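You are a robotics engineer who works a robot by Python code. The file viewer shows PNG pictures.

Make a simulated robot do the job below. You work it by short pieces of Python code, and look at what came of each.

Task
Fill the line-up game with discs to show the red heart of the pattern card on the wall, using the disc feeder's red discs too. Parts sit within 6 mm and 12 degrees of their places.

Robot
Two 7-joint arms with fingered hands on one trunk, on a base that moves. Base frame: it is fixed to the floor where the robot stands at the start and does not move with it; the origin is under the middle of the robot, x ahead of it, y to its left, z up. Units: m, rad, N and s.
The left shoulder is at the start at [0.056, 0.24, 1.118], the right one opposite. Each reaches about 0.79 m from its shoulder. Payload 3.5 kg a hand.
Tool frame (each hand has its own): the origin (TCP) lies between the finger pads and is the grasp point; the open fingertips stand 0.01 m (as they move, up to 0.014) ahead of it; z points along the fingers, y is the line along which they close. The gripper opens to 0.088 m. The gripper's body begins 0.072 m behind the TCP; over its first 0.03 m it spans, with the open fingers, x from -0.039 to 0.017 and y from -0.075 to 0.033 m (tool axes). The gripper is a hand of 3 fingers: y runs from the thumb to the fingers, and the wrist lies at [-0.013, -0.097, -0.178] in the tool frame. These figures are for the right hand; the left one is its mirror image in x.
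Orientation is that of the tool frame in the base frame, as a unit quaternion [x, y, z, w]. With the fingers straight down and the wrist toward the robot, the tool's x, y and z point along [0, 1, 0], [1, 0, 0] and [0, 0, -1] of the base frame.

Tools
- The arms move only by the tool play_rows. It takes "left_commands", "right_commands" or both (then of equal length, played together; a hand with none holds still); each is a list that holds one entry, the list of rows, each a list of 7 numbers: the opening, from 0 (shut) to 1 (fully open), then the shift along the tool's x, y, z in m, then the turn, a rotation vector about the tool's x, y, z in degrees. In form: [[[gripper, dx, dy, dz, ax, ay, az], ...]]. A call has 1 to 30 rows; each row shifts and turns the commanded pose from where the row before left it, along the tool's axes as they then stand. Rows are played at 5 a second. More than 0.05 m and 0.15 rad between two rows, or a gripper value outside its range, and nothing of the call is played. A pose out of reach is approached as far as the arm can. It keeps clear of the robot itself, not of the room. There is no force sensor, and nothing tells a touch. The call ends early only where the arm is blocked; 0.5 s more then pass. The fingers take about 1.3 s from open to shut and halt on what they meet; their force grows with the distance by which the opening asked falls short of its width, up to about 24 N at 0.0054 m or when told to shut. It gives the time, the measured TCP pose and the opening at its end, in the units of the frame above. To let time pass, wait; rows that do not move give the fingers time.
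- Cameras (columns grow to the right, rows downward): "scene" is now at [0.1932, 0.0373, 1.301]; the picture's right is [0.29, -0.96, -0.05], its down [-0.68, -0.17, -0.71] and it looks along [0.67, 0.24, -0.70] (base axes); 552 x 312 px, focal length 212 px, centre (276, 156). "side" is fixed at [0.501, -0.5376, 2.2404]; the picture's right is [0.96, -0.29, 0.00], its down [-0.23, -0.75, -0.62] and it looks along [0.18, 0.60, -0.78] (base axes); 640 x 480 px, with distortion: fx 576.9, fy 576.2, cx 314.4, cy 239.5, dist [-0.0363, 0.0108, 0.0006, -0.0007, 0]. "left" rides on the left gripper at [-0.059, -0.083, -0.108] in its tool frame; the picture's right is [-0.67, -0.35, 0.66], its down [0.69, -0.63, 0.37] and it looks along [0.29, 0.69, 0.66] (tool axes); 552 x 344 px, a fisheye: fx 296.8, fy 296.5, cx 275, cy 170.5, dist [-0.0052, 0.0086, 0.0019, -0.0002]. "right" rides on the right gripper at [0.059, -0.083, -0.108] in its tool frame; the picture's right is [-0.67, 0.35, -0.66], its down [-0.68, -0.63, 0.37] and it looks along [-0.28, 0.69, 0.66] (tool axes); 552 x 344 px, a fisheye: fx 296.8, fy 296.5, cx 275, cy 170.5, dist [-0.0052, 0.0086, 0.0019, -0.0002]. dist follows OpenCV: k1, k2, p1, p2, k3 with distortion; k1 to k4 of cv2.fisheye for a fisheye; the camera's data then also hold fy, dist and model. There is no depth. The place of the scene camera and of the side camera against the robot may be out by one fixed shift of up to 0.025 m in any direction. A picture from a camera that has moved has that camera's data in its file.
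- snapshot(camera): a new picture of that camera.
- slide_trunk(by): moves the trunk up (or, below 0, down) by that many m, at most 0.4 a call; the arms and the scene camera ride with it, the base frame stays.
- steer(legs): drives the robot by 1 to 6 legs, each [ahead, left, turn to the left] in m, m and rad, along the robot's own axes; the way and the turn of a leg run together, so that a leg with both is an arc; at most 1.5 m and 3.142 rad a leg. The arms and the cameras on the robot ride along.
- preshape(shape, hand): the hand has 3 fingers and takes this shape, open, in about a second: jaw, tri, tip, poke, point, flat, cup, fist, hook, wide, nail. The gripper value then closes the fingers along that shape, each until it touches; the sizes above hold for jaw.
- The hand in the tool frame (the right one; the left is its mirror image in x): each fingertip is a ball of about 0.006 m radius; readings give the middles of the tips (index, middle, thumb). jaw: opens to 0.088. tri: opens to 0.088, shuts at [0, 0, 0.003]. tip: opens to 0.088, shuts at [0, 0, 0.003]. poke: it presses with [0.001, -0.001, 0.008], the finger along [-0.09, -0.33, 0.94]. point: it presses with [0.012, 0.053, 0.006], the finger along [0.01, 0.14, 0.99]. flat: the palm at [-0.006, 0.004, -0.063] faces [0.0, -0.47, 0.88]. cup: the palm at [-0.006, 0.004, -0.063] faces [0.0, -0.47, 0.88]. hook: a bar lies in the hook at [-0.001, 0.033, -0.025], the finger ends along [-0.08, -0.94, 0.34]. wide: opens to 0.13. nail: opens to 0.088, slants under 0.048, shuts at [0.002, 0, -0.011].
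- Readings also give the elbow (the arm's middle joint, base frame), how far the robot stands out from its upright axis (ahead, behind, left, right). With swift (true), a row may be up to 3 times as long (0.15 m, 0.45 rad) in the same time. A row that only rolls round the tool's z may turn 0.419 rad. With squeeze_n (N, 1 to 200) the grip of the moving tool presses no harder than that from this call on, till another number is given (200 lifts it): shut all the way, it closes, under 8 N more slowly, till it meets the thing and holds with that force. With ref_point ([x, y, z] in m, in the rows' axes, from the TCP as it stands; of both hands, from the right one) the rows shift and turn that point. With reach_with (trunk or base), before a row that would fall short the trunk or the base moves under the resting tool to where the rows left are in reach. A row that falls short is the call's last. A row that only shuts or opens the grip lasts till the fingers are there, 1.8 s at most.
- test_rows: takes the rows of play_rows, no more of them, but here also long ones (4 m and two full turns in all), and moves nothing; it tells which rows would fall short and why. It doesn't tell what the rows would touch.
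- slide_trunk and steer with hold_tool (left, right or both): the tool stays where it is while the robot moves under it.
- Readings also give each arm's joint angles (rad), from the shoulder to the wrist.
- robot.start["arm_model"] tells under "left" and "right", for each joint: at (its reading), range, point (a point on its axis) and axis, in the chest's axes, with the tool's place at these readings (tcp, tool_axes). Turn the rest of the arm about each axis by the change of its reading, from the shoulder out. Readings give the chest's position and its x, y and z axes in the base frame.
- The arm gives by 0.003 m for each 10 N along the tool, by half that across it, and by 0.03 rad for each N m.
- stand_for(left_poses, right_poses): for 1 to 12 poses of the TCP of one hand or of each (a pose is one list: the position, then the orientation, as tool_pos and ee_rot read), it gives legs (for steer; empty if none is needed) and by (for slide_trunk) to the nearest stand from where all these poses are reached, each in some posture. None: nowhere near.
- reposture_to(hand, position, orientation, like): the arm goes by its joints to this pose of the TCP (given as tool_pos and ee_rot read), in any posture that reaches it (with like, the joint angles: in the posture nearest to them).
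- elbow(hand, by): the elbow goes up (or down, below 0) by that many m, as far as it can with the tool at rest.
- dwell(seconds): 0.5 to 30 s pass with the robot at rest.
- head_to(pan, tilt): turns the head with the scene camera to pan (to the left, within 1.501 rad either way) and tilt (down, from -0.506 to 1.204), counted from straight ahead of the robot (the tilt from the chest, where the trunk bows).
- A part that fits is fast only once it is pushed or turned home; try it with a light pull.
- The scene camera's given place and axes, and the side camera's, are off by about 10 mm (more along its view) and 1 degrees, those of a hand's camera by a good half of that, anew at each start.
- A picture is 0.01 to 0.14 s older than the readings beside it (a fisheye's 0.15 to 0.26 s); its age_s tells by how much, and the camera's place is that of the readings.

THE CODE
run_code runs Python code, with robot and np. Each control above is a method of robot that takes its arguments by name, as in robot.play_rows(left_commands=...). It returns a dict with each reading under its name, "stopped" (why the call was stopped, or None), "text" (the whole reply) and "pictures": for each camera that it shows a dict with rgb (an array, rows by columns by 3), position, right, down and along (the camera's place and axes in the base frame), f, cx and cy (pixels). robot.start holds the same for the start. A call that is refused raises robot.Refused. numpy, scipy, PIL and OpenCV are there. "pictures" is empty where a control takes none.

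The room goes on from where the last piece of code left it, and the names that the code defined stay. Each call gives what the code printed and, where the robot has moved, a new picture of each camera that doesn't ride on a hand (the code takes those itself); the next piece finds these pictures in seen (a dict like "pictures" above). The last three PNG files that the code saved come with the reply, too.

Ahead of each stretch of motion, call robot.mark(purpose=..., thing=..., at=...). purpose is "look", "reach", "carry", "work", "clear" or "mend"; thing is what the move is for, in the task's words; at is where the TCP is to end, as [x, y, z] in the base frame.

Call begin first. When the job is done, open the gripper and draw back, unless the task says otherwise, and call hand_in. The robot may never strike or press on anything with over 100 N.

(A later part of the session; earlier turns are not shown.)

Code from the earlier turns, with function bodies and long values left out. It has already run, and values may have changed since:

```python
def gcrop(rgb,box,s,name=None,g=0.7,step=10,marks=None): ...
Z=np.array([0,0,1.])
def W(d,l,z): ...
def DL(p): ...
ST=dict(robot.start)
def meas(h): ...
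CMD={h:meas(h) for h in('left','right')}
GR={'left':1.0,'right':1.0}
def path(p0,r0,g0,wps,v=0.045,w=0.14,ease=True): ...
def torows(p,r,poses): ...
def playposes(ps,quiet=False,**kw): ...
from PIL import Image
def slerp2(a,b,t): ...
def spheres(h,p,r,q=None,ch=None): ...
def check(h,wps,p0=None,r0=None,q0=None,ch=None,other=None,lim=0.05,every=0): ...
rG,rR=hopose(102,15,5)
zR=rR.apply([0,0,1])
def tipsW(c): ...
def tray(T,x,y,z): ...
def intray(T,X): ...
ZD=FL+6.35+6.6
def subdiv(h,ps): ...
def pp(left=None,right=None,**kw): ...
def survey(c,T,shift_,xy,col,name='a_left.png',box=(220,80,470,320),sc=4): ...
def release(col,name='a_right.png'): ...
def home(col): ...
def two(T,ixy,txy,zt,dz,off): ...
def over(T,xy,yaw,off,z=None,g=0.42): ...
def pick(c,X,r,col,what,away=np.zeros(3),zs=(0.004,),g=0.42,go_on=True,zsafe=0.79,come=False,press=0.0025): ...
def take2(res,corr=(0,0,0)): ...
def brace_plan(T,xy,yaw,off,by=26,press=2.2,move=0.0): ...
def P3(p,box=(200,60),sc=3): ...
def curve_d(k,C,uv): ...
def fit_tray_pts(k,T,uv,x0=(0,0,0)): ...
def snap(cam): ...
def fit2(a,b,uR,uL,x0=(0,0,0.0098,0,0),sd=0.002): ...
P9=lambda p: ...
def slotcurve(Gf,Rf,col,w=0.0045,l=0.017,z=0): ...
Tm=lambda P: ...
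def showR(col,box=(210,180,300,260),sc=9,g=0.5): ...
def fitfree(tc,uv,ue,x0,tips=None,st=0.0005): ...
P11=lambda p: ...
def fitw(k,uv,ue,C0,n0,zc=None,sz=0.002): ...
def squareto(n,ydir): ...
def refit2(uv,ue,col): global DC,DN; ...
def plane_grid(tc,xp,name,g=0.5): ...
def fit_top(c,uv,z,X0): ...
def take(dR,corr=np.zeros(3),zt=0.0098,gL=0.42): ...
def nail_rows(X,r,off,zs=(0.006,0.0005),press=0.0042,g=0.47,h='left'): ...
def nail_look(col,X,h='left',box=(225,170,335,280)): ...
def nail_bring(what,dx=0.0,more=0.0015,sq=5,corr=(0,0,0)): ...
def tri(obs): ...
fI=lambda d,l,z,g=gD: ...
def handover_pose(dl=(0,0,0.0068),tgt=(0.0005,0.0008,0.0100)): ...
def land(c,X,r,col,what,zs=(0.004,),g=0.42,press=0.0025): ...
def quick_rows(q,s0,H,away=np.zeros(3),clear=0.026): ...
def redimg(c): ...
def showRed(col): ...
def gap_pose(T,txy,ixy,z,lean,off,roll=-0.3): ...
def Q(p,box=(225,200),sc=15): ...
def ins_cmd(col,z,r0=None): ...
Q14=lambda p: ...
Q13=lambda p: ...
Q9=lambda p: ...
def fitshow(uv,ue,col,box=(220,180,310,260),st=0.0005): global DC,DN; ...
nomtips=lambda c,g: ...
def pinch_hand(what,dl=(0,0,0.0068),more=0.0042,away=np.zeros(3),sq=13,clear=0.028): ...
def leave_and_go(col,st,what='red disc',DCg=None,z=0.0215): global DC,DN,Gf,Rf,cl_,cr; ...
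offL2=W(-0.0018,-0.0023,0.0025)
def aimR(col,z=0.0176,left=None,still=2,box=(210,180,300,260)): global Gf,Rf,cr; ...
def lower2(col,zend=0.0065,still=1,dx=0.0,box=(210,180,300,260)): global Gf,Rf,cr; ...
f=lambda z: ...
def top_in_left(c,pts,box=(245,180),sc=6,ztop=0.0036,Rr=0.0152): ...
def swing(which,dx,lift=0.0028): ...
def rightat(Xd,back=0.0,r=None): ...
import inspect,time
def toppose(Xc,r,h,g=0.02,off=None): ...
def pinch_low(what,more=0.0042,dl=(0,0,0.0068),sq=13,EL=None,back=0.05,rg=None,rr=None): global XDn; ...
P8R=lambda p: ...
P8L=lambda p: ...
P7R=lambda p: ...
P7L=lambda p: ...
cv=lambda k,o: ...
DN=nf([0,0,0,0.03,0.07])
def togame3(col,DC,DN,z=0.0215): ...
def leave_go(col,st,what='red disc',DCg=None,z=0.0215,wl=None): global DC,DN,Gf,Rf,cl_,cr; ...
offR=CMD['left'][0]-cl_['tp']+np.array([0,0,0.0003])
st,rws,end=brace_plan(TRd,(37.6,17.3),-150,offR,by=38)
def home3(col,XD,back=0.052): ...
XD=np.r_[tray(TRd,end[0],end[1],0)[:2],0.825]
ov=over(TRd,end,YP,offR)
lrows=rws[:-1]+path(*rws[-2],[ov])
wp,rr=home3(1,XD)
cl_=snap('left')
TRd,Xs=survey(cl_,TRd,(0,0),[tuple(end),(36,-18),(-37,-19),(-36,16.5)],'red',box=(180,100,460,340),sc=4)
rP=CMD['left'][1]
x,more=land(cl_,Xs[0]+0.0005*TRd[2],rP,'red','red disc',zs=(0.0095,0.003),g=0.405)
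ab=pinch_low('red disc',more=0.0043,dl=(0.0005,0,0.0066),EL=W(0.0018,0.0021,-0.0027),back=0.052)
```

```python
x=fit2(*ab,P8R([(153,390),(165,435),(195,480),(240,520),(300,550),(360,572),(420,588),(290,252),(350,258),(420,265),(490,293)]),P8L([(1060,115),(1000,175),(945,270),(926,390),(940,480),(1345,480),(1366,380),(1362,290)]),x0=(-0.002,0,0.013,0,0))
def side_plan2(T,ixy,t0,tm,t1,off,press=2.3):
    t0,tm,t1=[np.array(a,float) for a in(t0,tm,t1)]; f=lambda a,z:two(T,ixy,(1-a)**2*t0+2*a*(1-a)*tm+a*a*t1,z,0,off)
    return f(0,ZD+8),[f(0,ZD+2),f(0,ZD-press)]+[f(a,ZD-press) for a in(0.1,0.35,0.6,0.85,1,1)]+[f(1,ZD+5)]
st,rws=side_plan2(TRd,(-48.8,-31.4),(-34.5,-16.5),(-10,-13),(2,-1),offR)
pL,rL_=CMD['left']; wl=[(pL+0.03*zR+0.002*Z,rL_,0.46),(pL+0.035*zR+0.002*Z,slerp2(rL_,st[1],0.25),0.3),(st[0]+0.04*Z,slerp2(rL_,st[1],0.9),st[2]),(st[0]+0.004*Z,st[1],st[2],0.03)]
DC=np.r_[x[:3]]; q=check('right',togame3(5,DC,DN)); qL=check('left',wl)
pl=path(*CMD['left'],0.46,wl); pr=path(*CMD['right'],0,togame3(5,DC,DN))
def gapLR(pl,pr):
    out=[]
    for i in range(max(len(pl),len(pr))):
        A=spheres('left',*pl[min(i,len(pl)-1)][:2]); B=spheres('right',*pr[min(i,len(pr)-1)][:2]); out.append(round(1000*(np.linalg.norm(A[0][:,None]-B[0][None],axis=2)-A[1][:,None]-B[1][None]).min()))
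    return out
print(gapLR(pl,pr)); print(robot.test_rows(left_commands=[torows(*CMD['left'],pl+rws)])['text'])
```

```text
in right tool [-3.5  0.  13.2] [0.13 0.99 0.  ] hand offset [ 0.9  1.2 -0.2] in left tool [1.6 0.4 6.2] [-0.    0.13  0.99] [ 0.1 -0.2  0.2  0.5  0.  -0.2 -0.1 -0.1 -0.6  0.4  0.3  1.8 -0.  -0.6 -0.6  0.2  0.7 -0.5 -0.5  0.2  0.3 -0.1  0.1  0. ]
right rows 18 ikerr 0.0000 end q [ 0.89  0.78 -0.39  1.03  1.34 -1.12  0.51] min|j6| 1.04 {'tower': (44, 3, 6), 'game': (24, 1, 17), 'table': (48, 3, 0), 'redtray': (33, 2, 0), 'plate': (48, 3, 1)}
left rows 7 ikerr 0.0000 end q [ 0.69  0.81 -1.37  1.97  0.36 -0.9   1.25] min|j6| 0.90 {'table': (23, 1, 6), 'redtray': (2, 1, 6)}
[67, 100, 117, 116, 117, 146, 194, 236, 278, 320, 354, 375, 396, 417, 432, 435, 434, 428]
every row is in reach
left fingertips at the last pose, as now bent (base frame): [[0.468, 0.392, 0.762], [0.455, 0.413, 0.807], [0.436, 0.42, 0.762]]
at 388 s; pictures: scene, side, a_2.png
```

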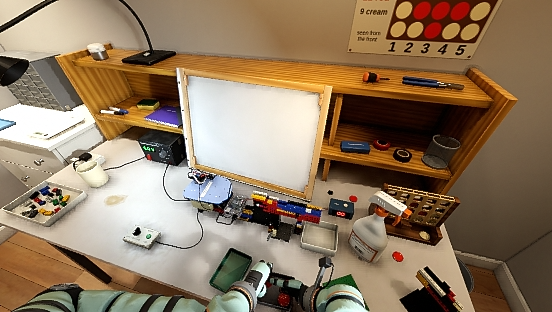

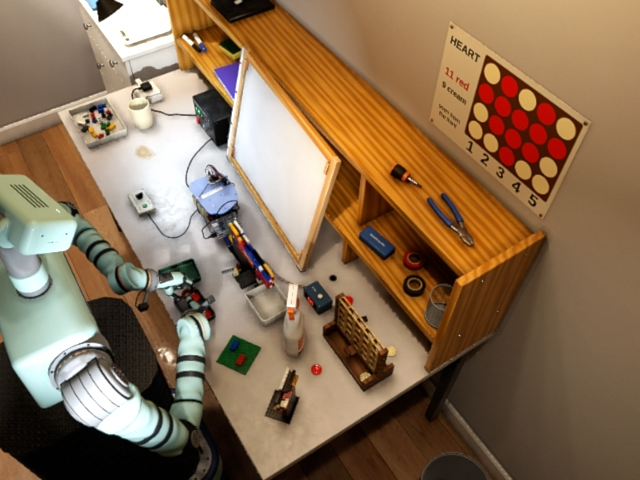

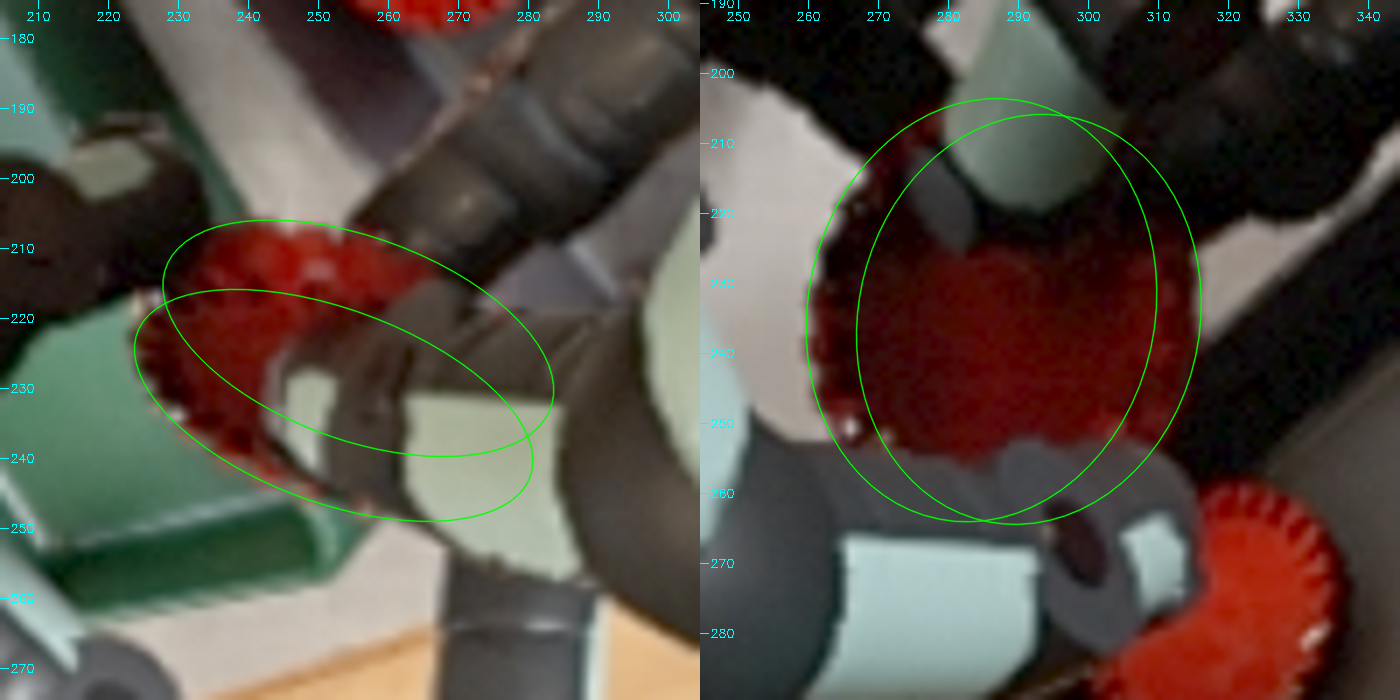

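```python
leave_go(5,None,DCg=[-0.0033,0,0.013],wl=wl)
TRd,Xs=survey(cl_,TRd,(0,0),[(-37.3,-18.4),(-35.6,16.6),(36,-17)],'red',box=(180,100,460,340),sc=4)
```

```text
left n 20 t 393.8 dlz [0.5526 0.2545 0.7733] err mm [ 2.2  1.3 -1.9] deg [-0.11  0.18 -0.06] open 0.01 j [ 0.74  0.82 -1.44  1.98  0.31 -0.91  1.34]
right n 20 t 393.8 dlz [ 0.8526 -0.1573  0.9568] err mm [-2.6 -0.2 -1.6] deg [-0.04  0.43 -0.12] open 0.0042 j [ 0.93  0.88 -0.58  1.07  1.44 -1.04  0.59]
game fit: off mm [-1.8  1.3 -0.7] rot deg [ 0.05  0.   -0.17] n 330 rms 0.28
disc vs mouth mm [-0.1 -1.4 20.7] yaw,tilt deg [0.3 0.1]
tips in game [[4.3, -0.5, 32.0], [-10.0, 0.3, 31.4]]
[[0.0007, 0.0051, 0.0026], [0.0009, -0.0092, 0.0024]]
tray moved [[1.5, -0.8, 0.0]] 0.0 59
discs [[-37.5, -18.8], [-36.1, 16.8], [28.5, -21.9]] [31, 50, 0] index, thumb [[-53.1, -30.6, 31.1], [-37.1, -16.1, 28.9]] tray at [0.5265 0.2975 0.7405] 108.4
at 394 s; pictures: scene, side, a_right.png, a_left.png
```

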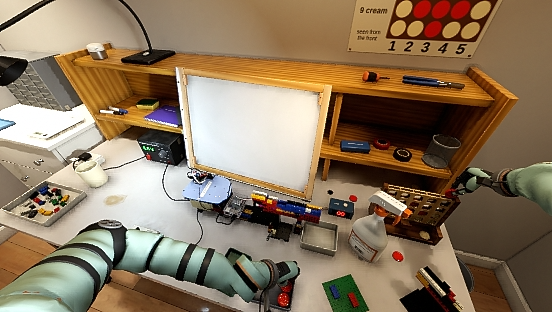

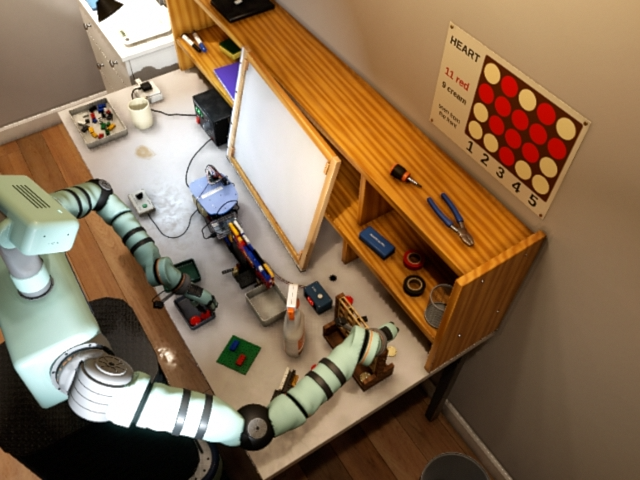

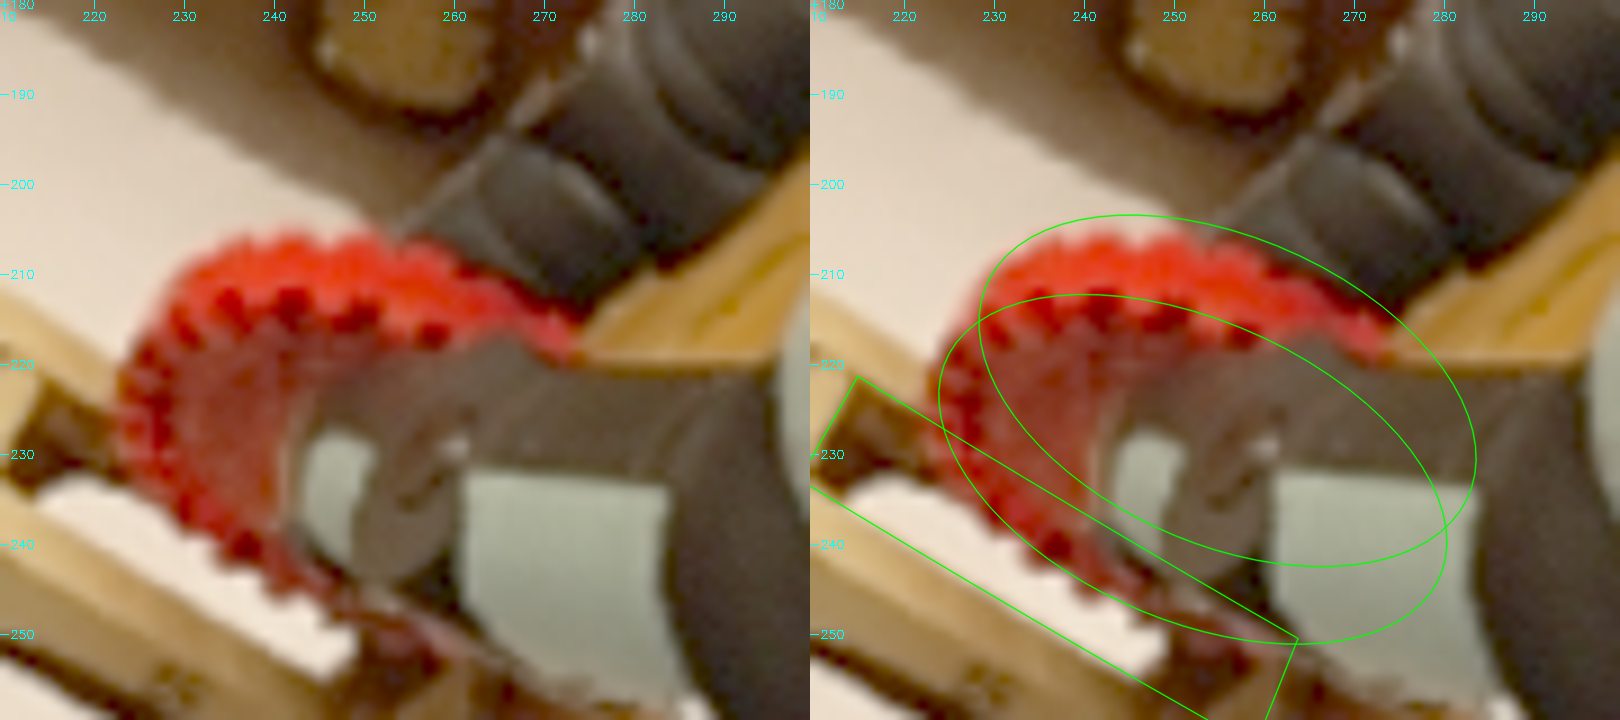

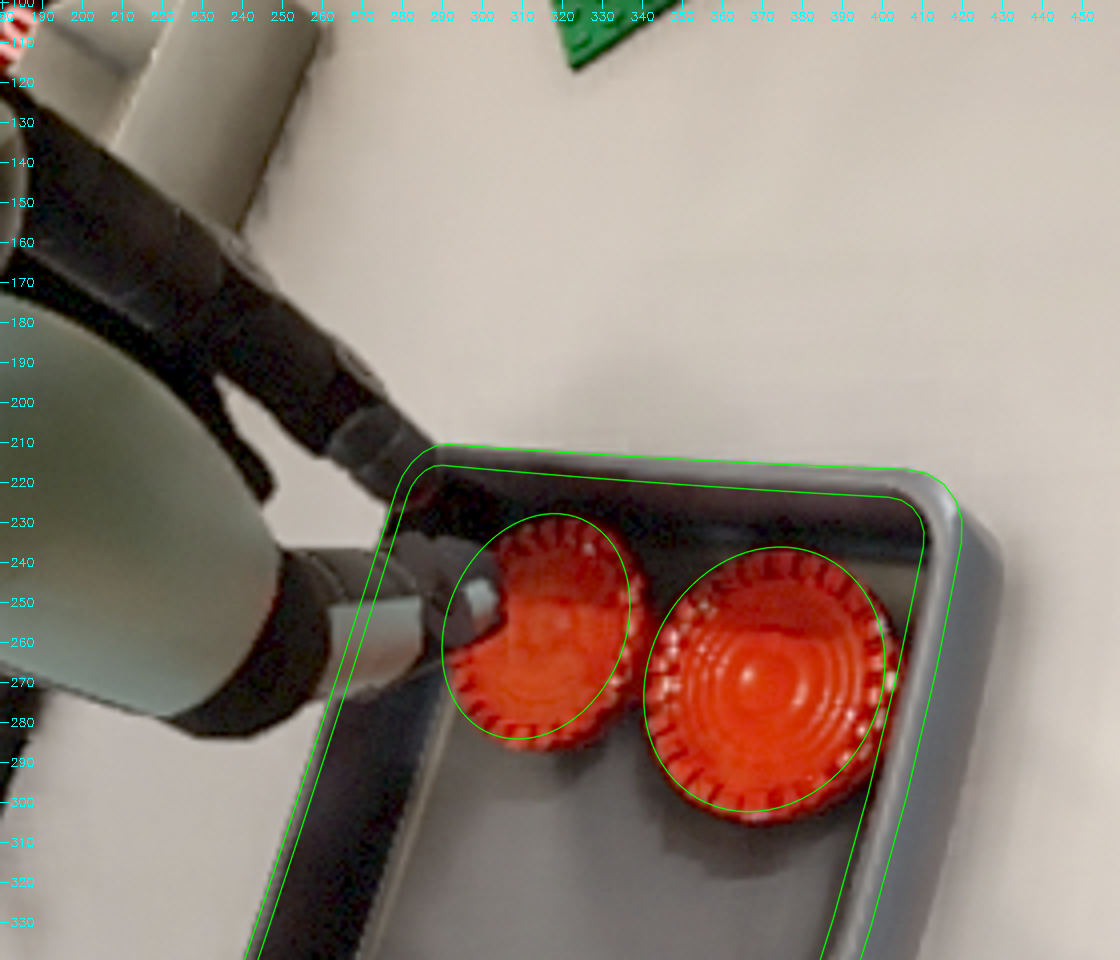

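```python
fitshow(P9([(112,440),(118,385),(140,325),(180,272),(235,235),(295,228),(360,232),(425,243),(500,285),(580,338),(125,490),(165,525),(220,565),(280,600),(335,625)]),P9([(180,320),(230,292),(290,288),(355,298),(430,322)]),5,box=(210,180,300,260),st=0.0003)
```

```text
[-6.2  5.6 23.4] [0.066 0.981 0.185] 7.7 [ 0.2 -0.2  0.1 -0.5  0.2 -0.2 -0.4  0.1 -0.7  0.6  0.9 -0.3 -0.7 -0.3  0.4  0.1  0.6  0.5  0.4  0.3]
disc vs mouth mm [ 6.1 -1.6 10.2] yaw,tilt deg [ 4.1 -5.8]
lowest points [array([ 7.7, -1.5, -5.6]), array([ 1.5, -1.9, -5. ])]
[-2.3 -2.1 11.8] [0.042 0.996 0.075] 19.0 [ 0.3 -0.6  0.1 -0.7 -0.2 -0.4 -0.3  0.2 -0.8 -0.5  1.3  0.2 -0.5 -0.6 -0.6  0.1  0.9  1.1  1.1  1.2  0.3]
disc vs mouth mm [-2.3 -0.6 22. ] yaw,tilt deg [ 1. -0.]
lowest points [array([ 0.8, -0.5,  6.4]), array([-5.4, -0.6,  6.4])]
tips in game [[4.3, -0.5, 32.0], [-10.0, 0.3, 31.4]]
at 394 s; pictures: a_right.png
```

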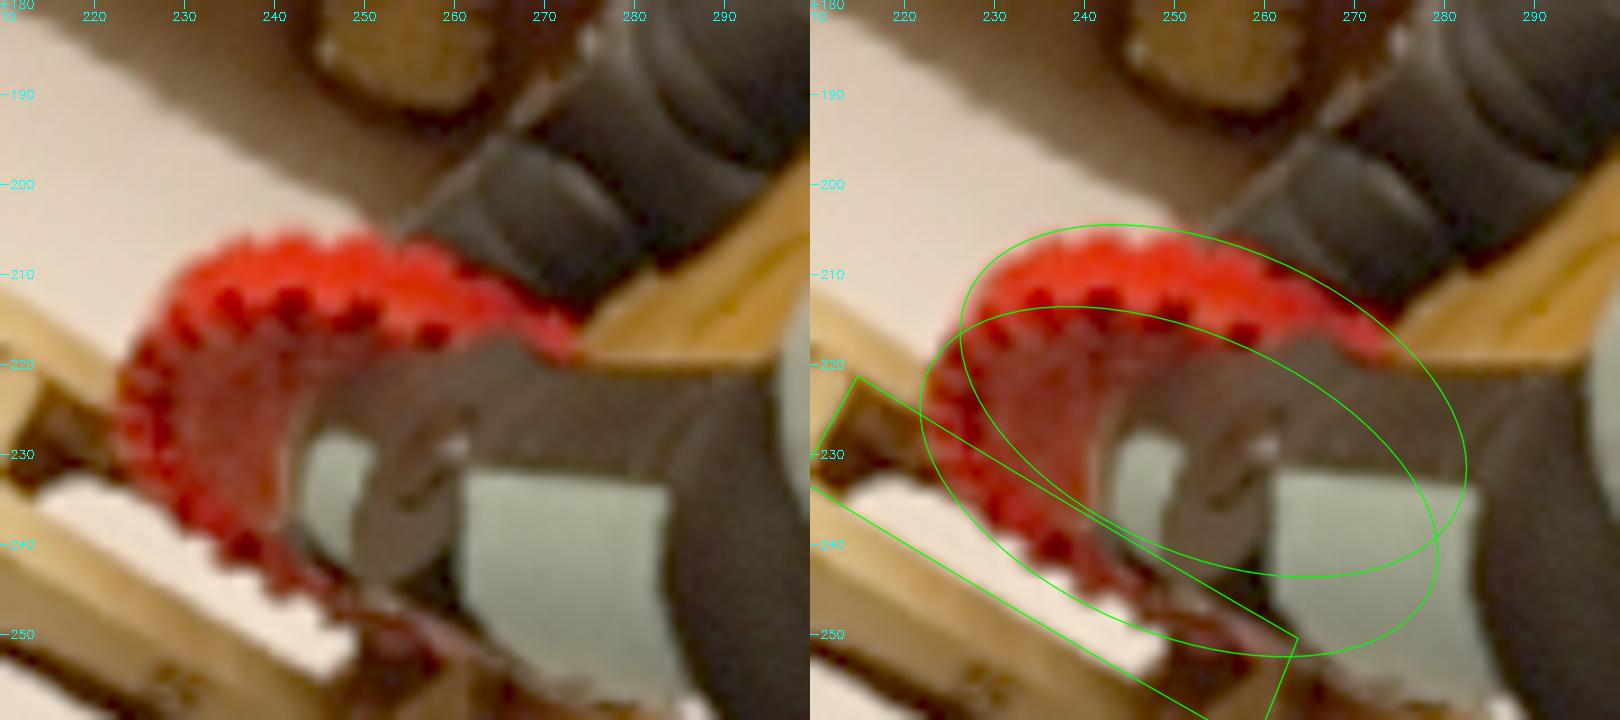

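```python
offR=CMD['left'][0]-cl_['tp']+W(0.0003,-0.0003,-0.0005)
st,rws=side_plan2(TRd,(-48.3,-31.2),(-34.5,-16.7),(-10,-13),(2,-1),offR)
p=aimR(5,left=[st]); cl_=snap('left'); print(intray(TRd,tipsW(cl_)[[0,2]]))
```

```text
error now [-0.8 -1.5 -0.9] move [ 2.   0.6 -4.4]
left n 3 t 394.7 dlz [0.5508 0.2577 0.7694] err mm [ 0.   2.1 -1.5] deg [0.14 0.15 0.2 ] open 0.0073 j [ 0.73  0.83 -1.44  1.97  0.3  -0.89  1.34]
right n 3 t 394.7 dlz [ 0.8551 -0.1576  0.9528] err mm [-2.   0.8  0.2] deg [ 0.13  0.29 -0.14] open 0.0042 j [ 0.93  0.87 -0.59  1.06  1.42 -1.03  0.6 ]
game fit: off mm [-1.2  0.3 -0.5] rot deg [ 0.01  0.   -0.03] n 318 rms 0.28
disc vs mouth mm [-0.7  0.1 17.7] yaw,tilt deg [-0.1 -0.2]
tips in game [[6.0, 0.1, 27.8], [-8.3, 1.1, 27.2]]
[[-49.9 -29.1  27.2]
 [-34.5 -14.7  25. ]]
at 395 s; pictures: scene, side, a_right.png
```

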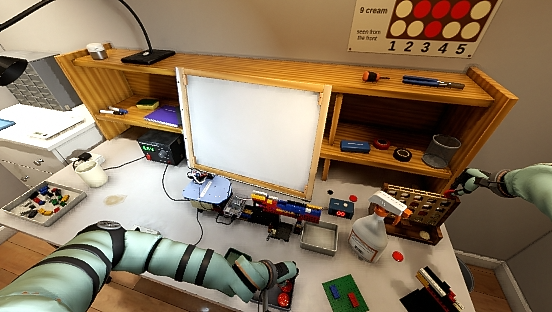

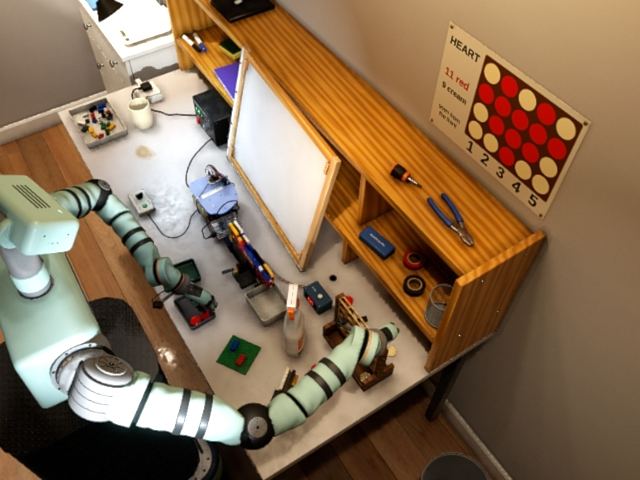

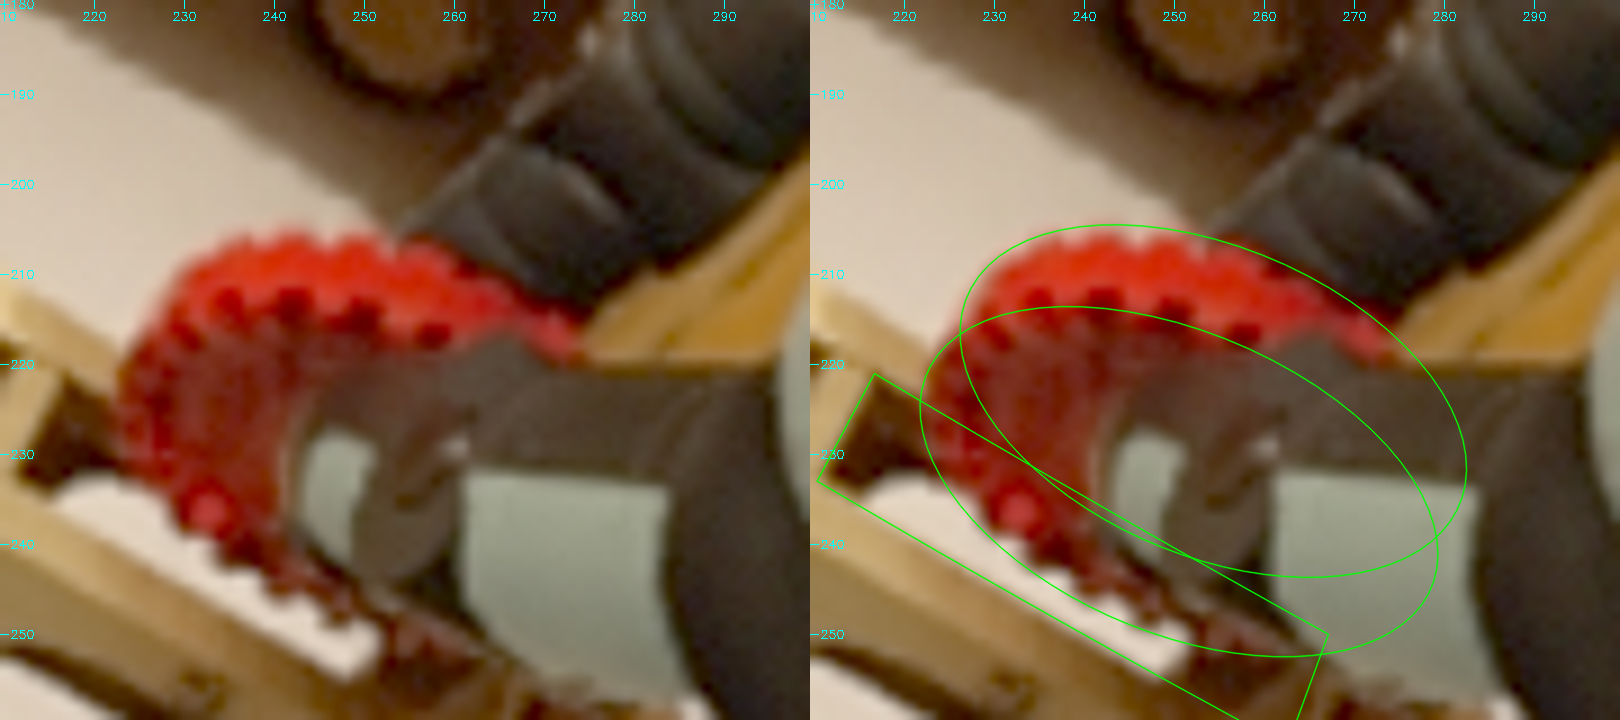

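```python
p=lower2(5,dx=0.0004)
```

```text
disc vs mouth mm [-0.7  0.1 17.7] yaw,tilt deg [-0.1 -0.2]
right n 4 t 395.6 dlz [ 0.8588 -0.1575  0.9408] err mm [ 1.3  1.  -0.6] deg [ 0.13  0.29 -0.14] open 0.004 j [ 0.92  0.85 -0.59  1.03  1.41 -1.    0.58]
game fit: off mm [ 1.8  0.6 -1.3] rot deg [ 0.01 -0.   -0.03] n 300 rms 0.28
disc vs mouth mm [ 0.  -0.   6.5] yaw,tilt deg [-0.1 -0.2]
tips in game [[6.7, -0.0, 16.6], [-7.6, 1.0, 16.0]]
[[0.0007, 0.0051, 0.0026], [0.0009, -0.0092, 0.0024]]
at 396 s; pictures: scene, side, a_right.png
```

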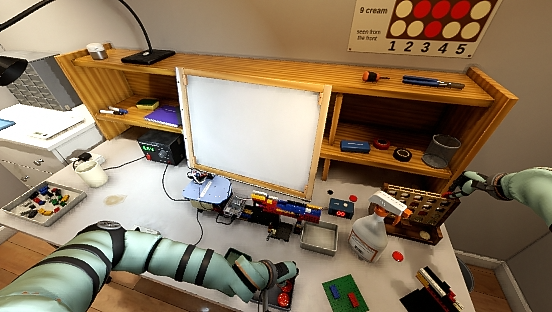

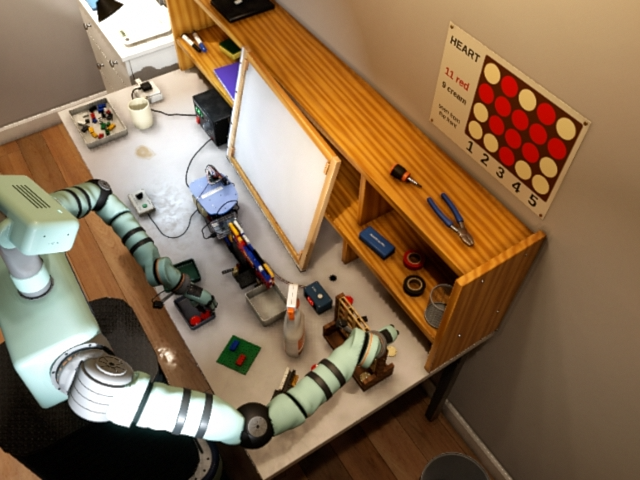

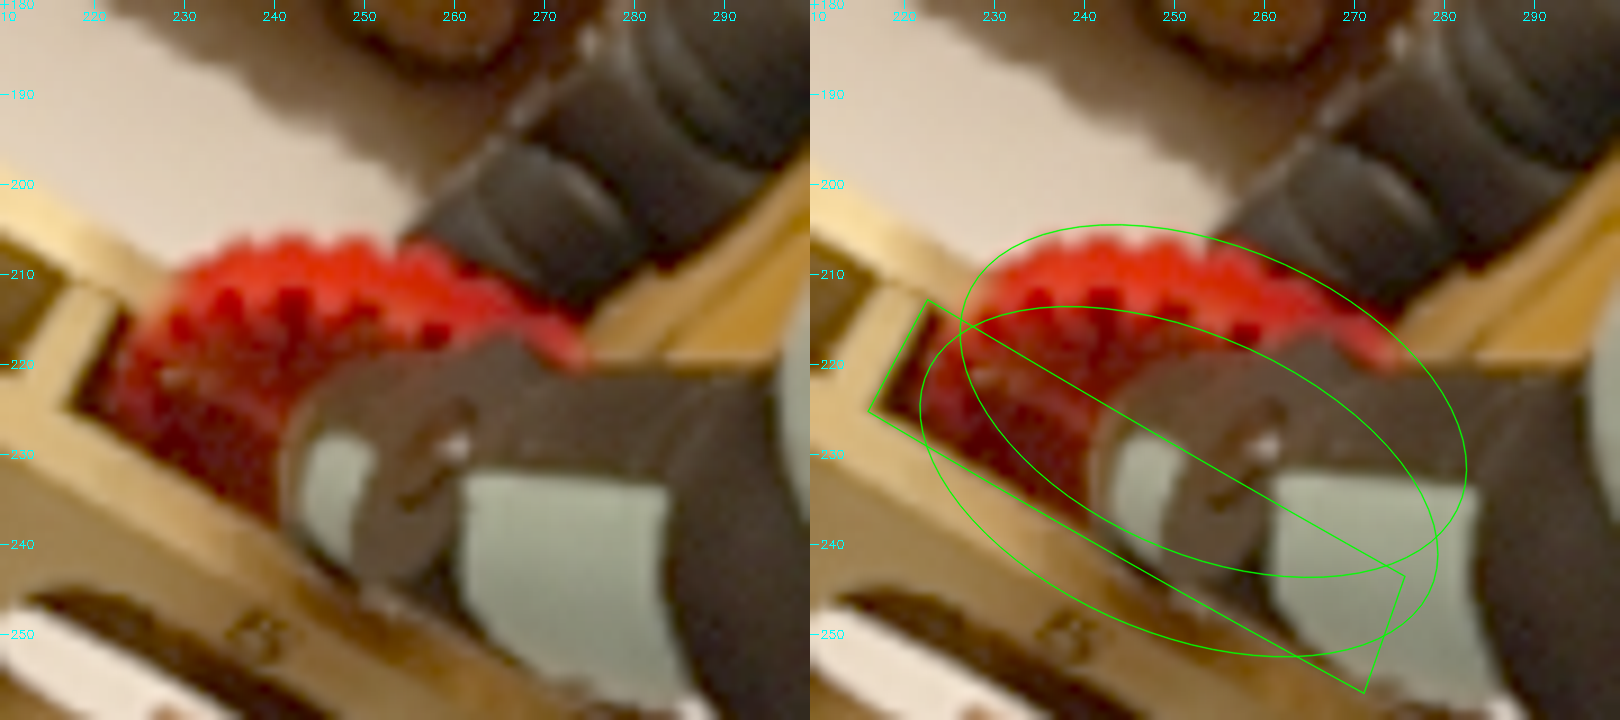

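```python
c=release(5)
def next_round(col,rws,end,what='red disc in the tray: draw it out of its corner',others=()):
    global cl_,TRd,Xs,XD
    YP=14-np.degrees(np.arctan2(TRd[1][1],TRd[1][0])); XD=np.r_[tray(TRd,end[0],end[1],0)[:2],0.825]
    ov=over(TRd,end,YP,offL2); lrows=rws+path(*rws[-1],[ov]); wp,rr=home3(col,XD); nl=len(subdiv('left',lrows)); print(nl,len(rr))
    if nl>len(rr)-2: rr=path(*CMD['right'],GR['right'],wp,v=0.045*len(rr)/(nl+2))
    t=robot.test_rows(left_commands=[torows(*CMD['left'],lrows)]); t2=robot.test_rows(right_commands=[torows(*CMD['right'],rr)])
    if 'every row is in reach' not in t['text'] or 'every row is in reach' not in t2['text']: print(t['text'],t2['text']); return
    robot.mark(purpose='reach',thing=what,at=[float(a) for a in ov[0]])
    pp(left=lrows,right=rr+rr[-1:],squeeze_n=10)
    cl_=snap('left'); TRd,Xs=survey(cl_,TRd,(0,0),[tuple(end)]+list(others),'red',box=(180,100,460,340),sc=4)
next_round(5,rws,(-1.0,-3.0),others=[(-36,16.7),(36,-17)])
```

```text
game fit: off mm [ 1.7  0.6 -1.3] rot deg [ 0.01 -0.   -0.03] n 301 rms 0.28
16 17
left n 19 t 402.7 dlz [0.5287 0.296  0.7676] err mm [ 0.9  1.5 -0.6] deg [-0.25  0.25 -0.13] open 0.0366 j [ 0.51  0.71 -1.26  2.06  0.46 -1.64  1.96]
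right n 19 t 402.7 dlz [0.5236 0.2362 0.8327] err mm [-1.8  0.9  1.7] deg [ 0.38 -0.07 -0.05] open 0.0226 j [ 0.3   0.47 -0.9   1.89  1.02 -0.94  2.64]
tray moved [[-4.4, -2.5, 0.0]] -0.4 80
discs [[-1.3, -2.6], [-35.0, 17.2], [36.7, -19.4]] [46, 53, 10] index, thumb [[1.3, -24.1, 23.8], [4.8, 25.4, 23.8]] tray at [0.5292 0.2932 0.7405] 108.1
at 403 s; pictures: scene, side, a_right.png, a_left.png
```

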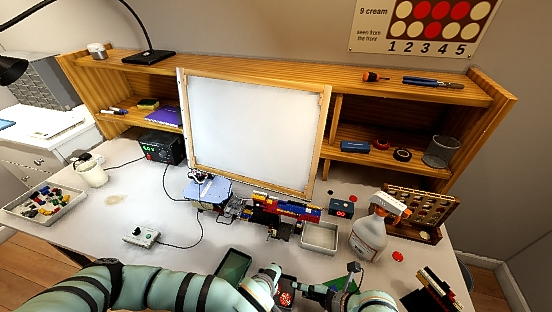

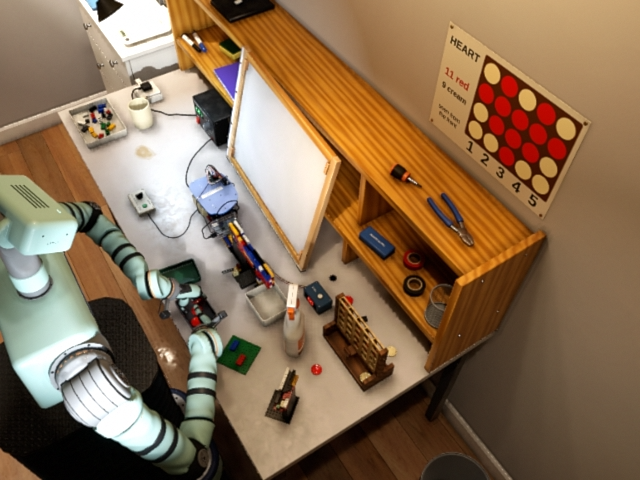

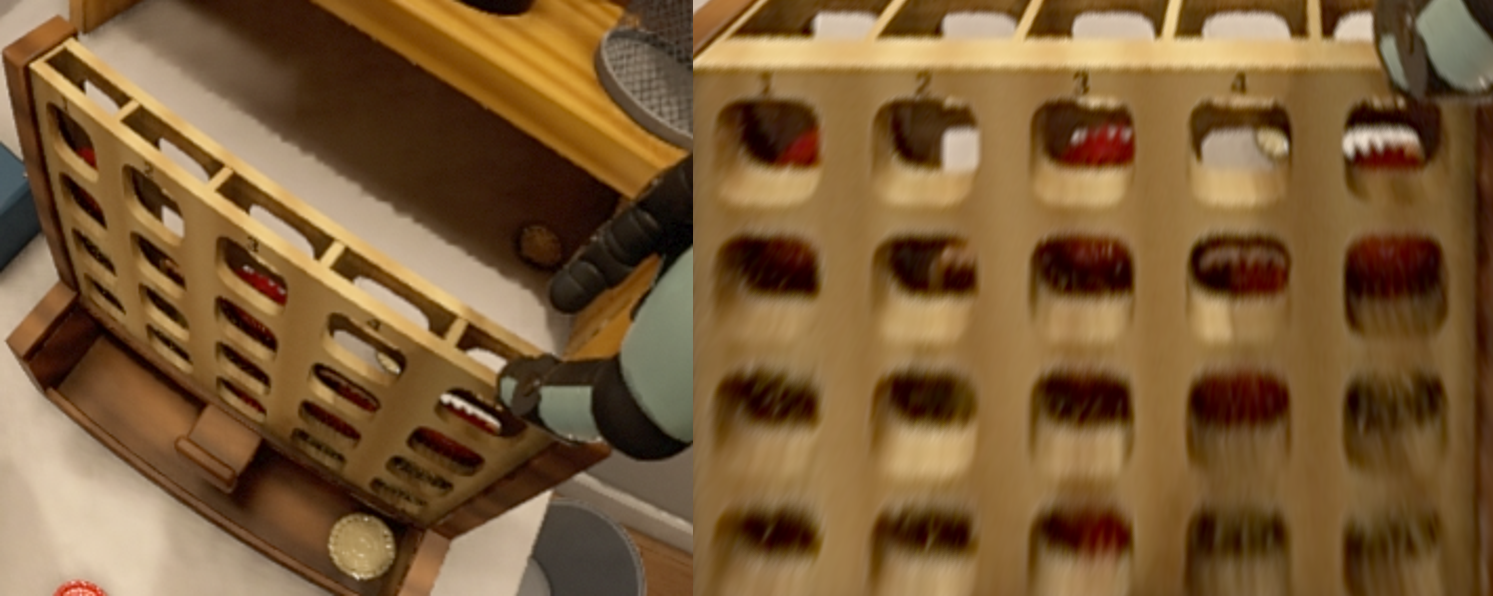

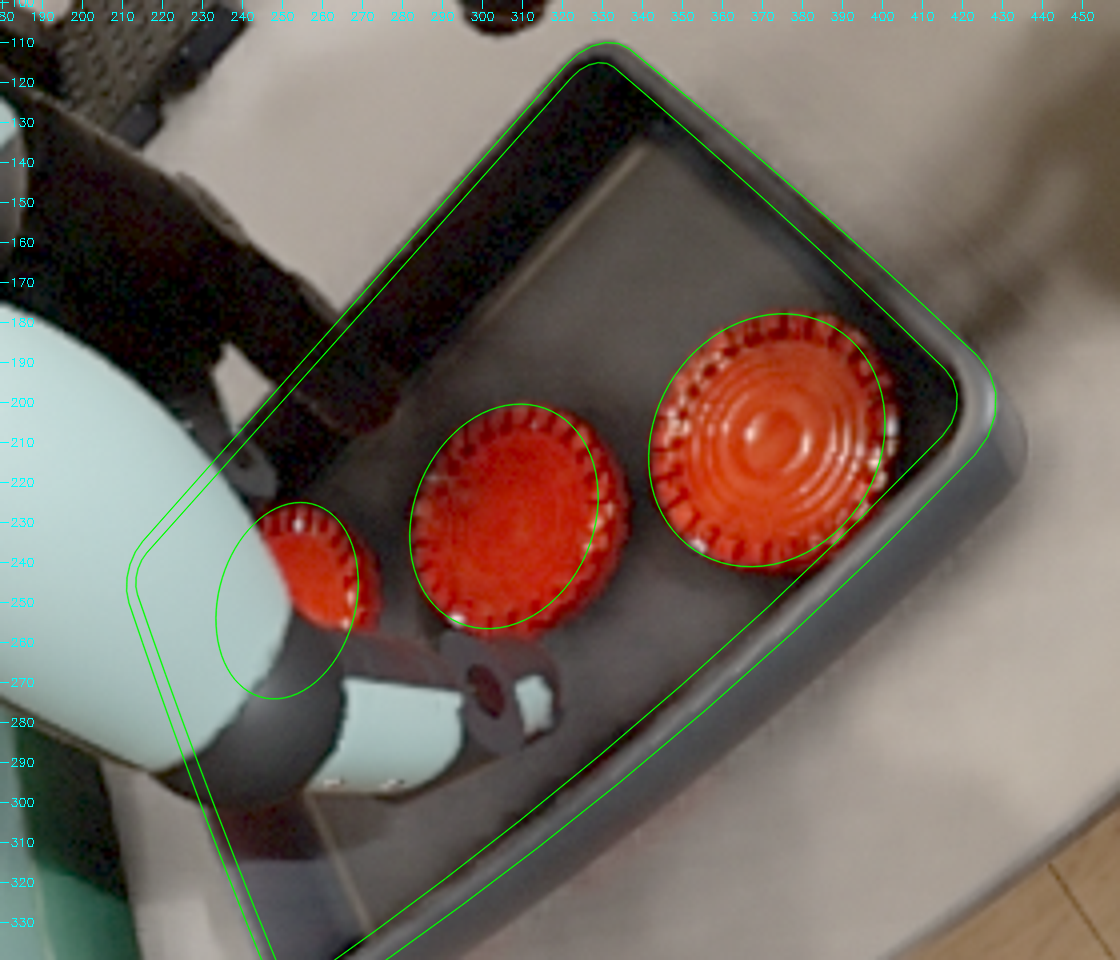

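```python
rP=CMD['left'][1]
x,more=land(cl_,Xs[0]+0.0003*TRd[2],rP,'red','red disc',zs=(0.0095,0.003),g=0.405); print(more)
```

```text
left n 5 t 404.0 dlz [0.532  0.2924 0.754 ] err mm [1.3 1.8 1.1] deg [-0.21 -0.07 -0.13] open 0.0357 j [ 0.51  0.69 -1.28  2.    0.42 -1.59  1.95]
disc in left tool [-1.  0.] 34 tips [[0.6, 24.0, 3.3], [-0.5, -24.2, 2.8]]
blocked mm 2.3
0.004592468335091594
at 404 s; pictures: scene, side, a_left.png
```

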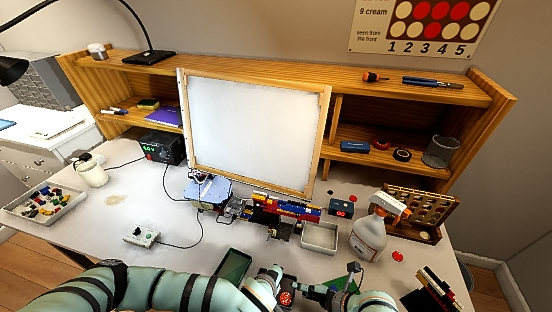

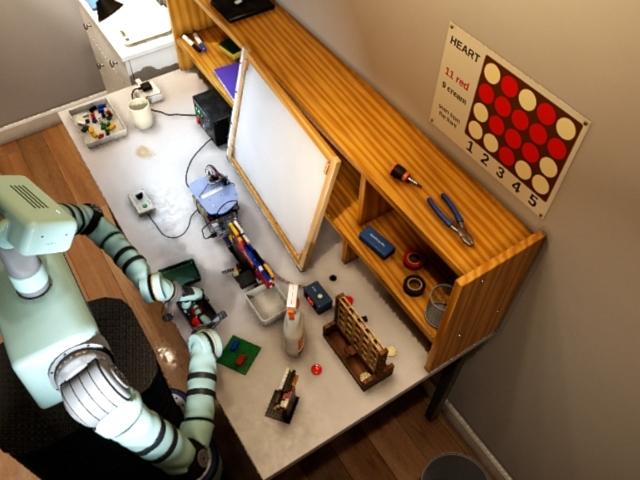

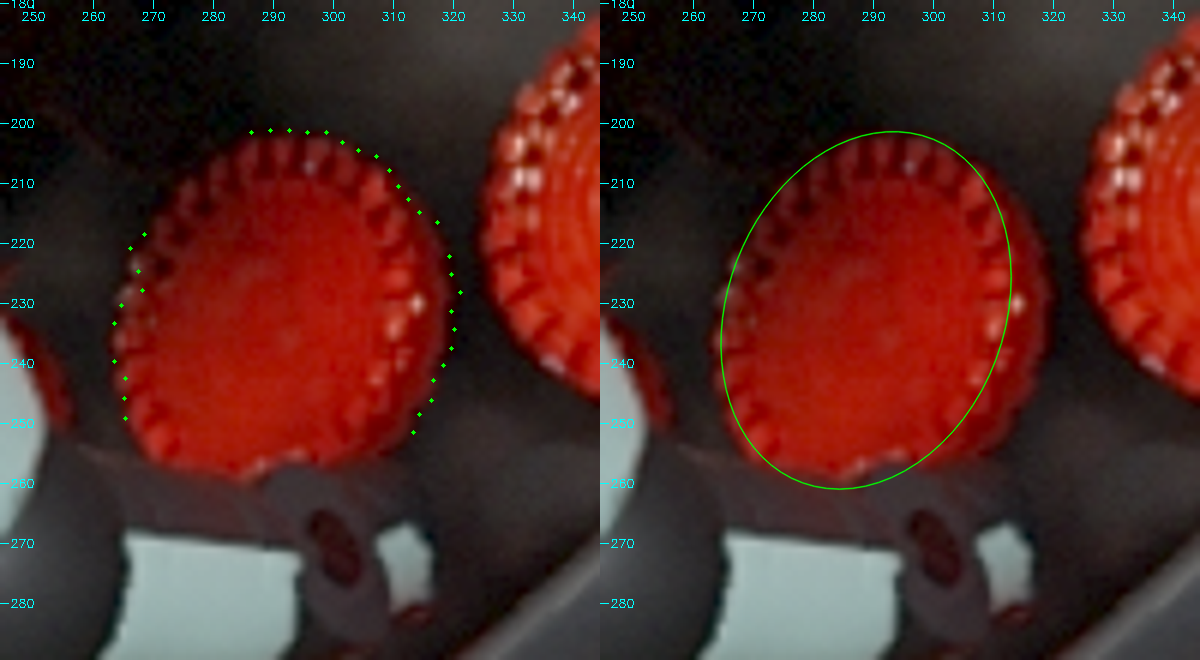

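```python
src=open('/dev/null').read() if False else None
def pinch_low(what,more=0.0042,dl=(0,0,0.0066),sq=13,EL=W(0.0003,0.0026,-0.0025),eR=W(-0.0014,0.0006,0.0006),back=0.052,rg=None,rr=None,zt=0.0108,shift=np.zeros(3)):
    global XDn
    rg=rg or rG; rr=rr or rR
    q0,s0=CMD['left']; q2=q0-more*Z
    pw=CMD['right'][0]; pR=pw+rr.apply([0,0,back])+shift; XDn=pR+eR+rr.apply([0.0005,0.0008,zt]); H=XDn-rg.apply(dl)-EL
    p1=q2+0.011*Z; D=H-p1; ang=(s0.inv()*rg).magnitude(); a1=max(0,1-0.296/ang); 
    n2=2 if np.linalg.norm(D)<0.085 and a1*ang<0.06 else 3
    if n2==2: ps=[(p1,slerp2(s0,rg,a1),0.0),(p1+0.58*D,slerp2(s0,rg,(1+a1)/2),0.0),(H,rg,0.0)]
    else: ps=[(p1,s0,0.0)]+[(p1+a*D,slerp2(s0,rg,b),0.0) for a,b in((0.4,1/3),(0.78,2/3),(1,1))]
    rs=[(pw,rr,0.28)]*(len(ps)-1)+[(pw+0.5*(pR-pw),rr,0.28),(pR,rr,0.24),(pR,rr,0.0)]
    t=robot.test_rows(left_commands=[torows(*CMD['left'],ps+ps[-1:]*2)],right_commands=[torows(*CMD['right'],rs)])
    print('lift',(DL(H-q2)*1000).round(1),'ang',round(ang,3),'rows',len(rs))
    if 'every row is in reach' not in t['text'] or 'short' in t['text']: print(t['text']); return
    playposes({'left':[(q0,s0,0.0)]},squeeze_n=sq,quiet=True); print('pinch tips',ST['left_fingertips'][0::2])
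    playposes({'left':[(q2,s0,0.0)]},squeeze_n=1,quiet=True); print('pressed tips',ST['left_fingertips'][0::2],'held up',round((meas('left')[0]-q2)[2]*1000,1)); t0=ST['clock']
    robot.mark(purpose='carry',thing=what+' to the right hand',at=[float(a) for a in H])
    playposes({'left':ps,'right':rs})
    tr=np.array(ST['right_fingertips']); print('took',round(ST['clock']-t0,1),'right tips',tr[[0,2]].tolist(),'gap',round((tr[0,1]-tr[2,1])*1000,1))
    a=snap('right'); b=snap('left'); print('left tips',b['tips'][[0,2]].tolist(),'left-borne disc in right tool',(a['tr'].inv().apply(b['tp']+b['tr'].apply(dl)-a['tp'])*1000).round(1))
    Image.fromarray(np.hstack([gcrop(a['rgb'],(205,175,305,275),8,None,g=0.55),gcrop(b['rgb'],(245,190,345,290),8,None,g=0.55)])).save('a_2.png'); return a,b
ab=pinch_low('red disc',more=0.0043,dl=(-0.0013,0,0.0066),shift=W(0.003,-0.002,0))
```

```text
lift [-1.3  4.9 85.7] ang 0.282 rows 5
pinch tips [[0.0008, 0.0218, 0.0042], [0.0001, -0.0199, 0.0027]]
pressed tips [[0.0003, 0.0211, 0.0036], [-0.0004, -0.0194, 0.0017]] held up 4.2
left n 5 t 408.1 dlz [0.5282 0.2973 0.8328] err mm [-1.1  1.7 -1.5] deg [-0.02 -0.02 -0.13] open 0.0285 j [ 0.44  0.81 -1.27  2.28  0.16 -1.65  2.04]
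right n 5 t 408.1 dlz [0.5306 0.286  0.8276] err mm [-0.7  1.   1.1] deg [ 0.3  -0.09 -0.05] open 0.0018 j [ 0.35  0.32 -0.92  1.77  0.94 -0.96  2.68]
took 2.7 right tips [[0.0007, 0.0077, 0.0042], [-0.0007, -0.0056, 0.0024]] gap 13.3
left tips [[0.0002, 0.0217, 0.0034], [-0.0017, -0.0212, 0.0029]] left-borne disc in right tool [-1.3 -0.1  9.4]
at 408 s; pictures: scene, side, a_2.png
```

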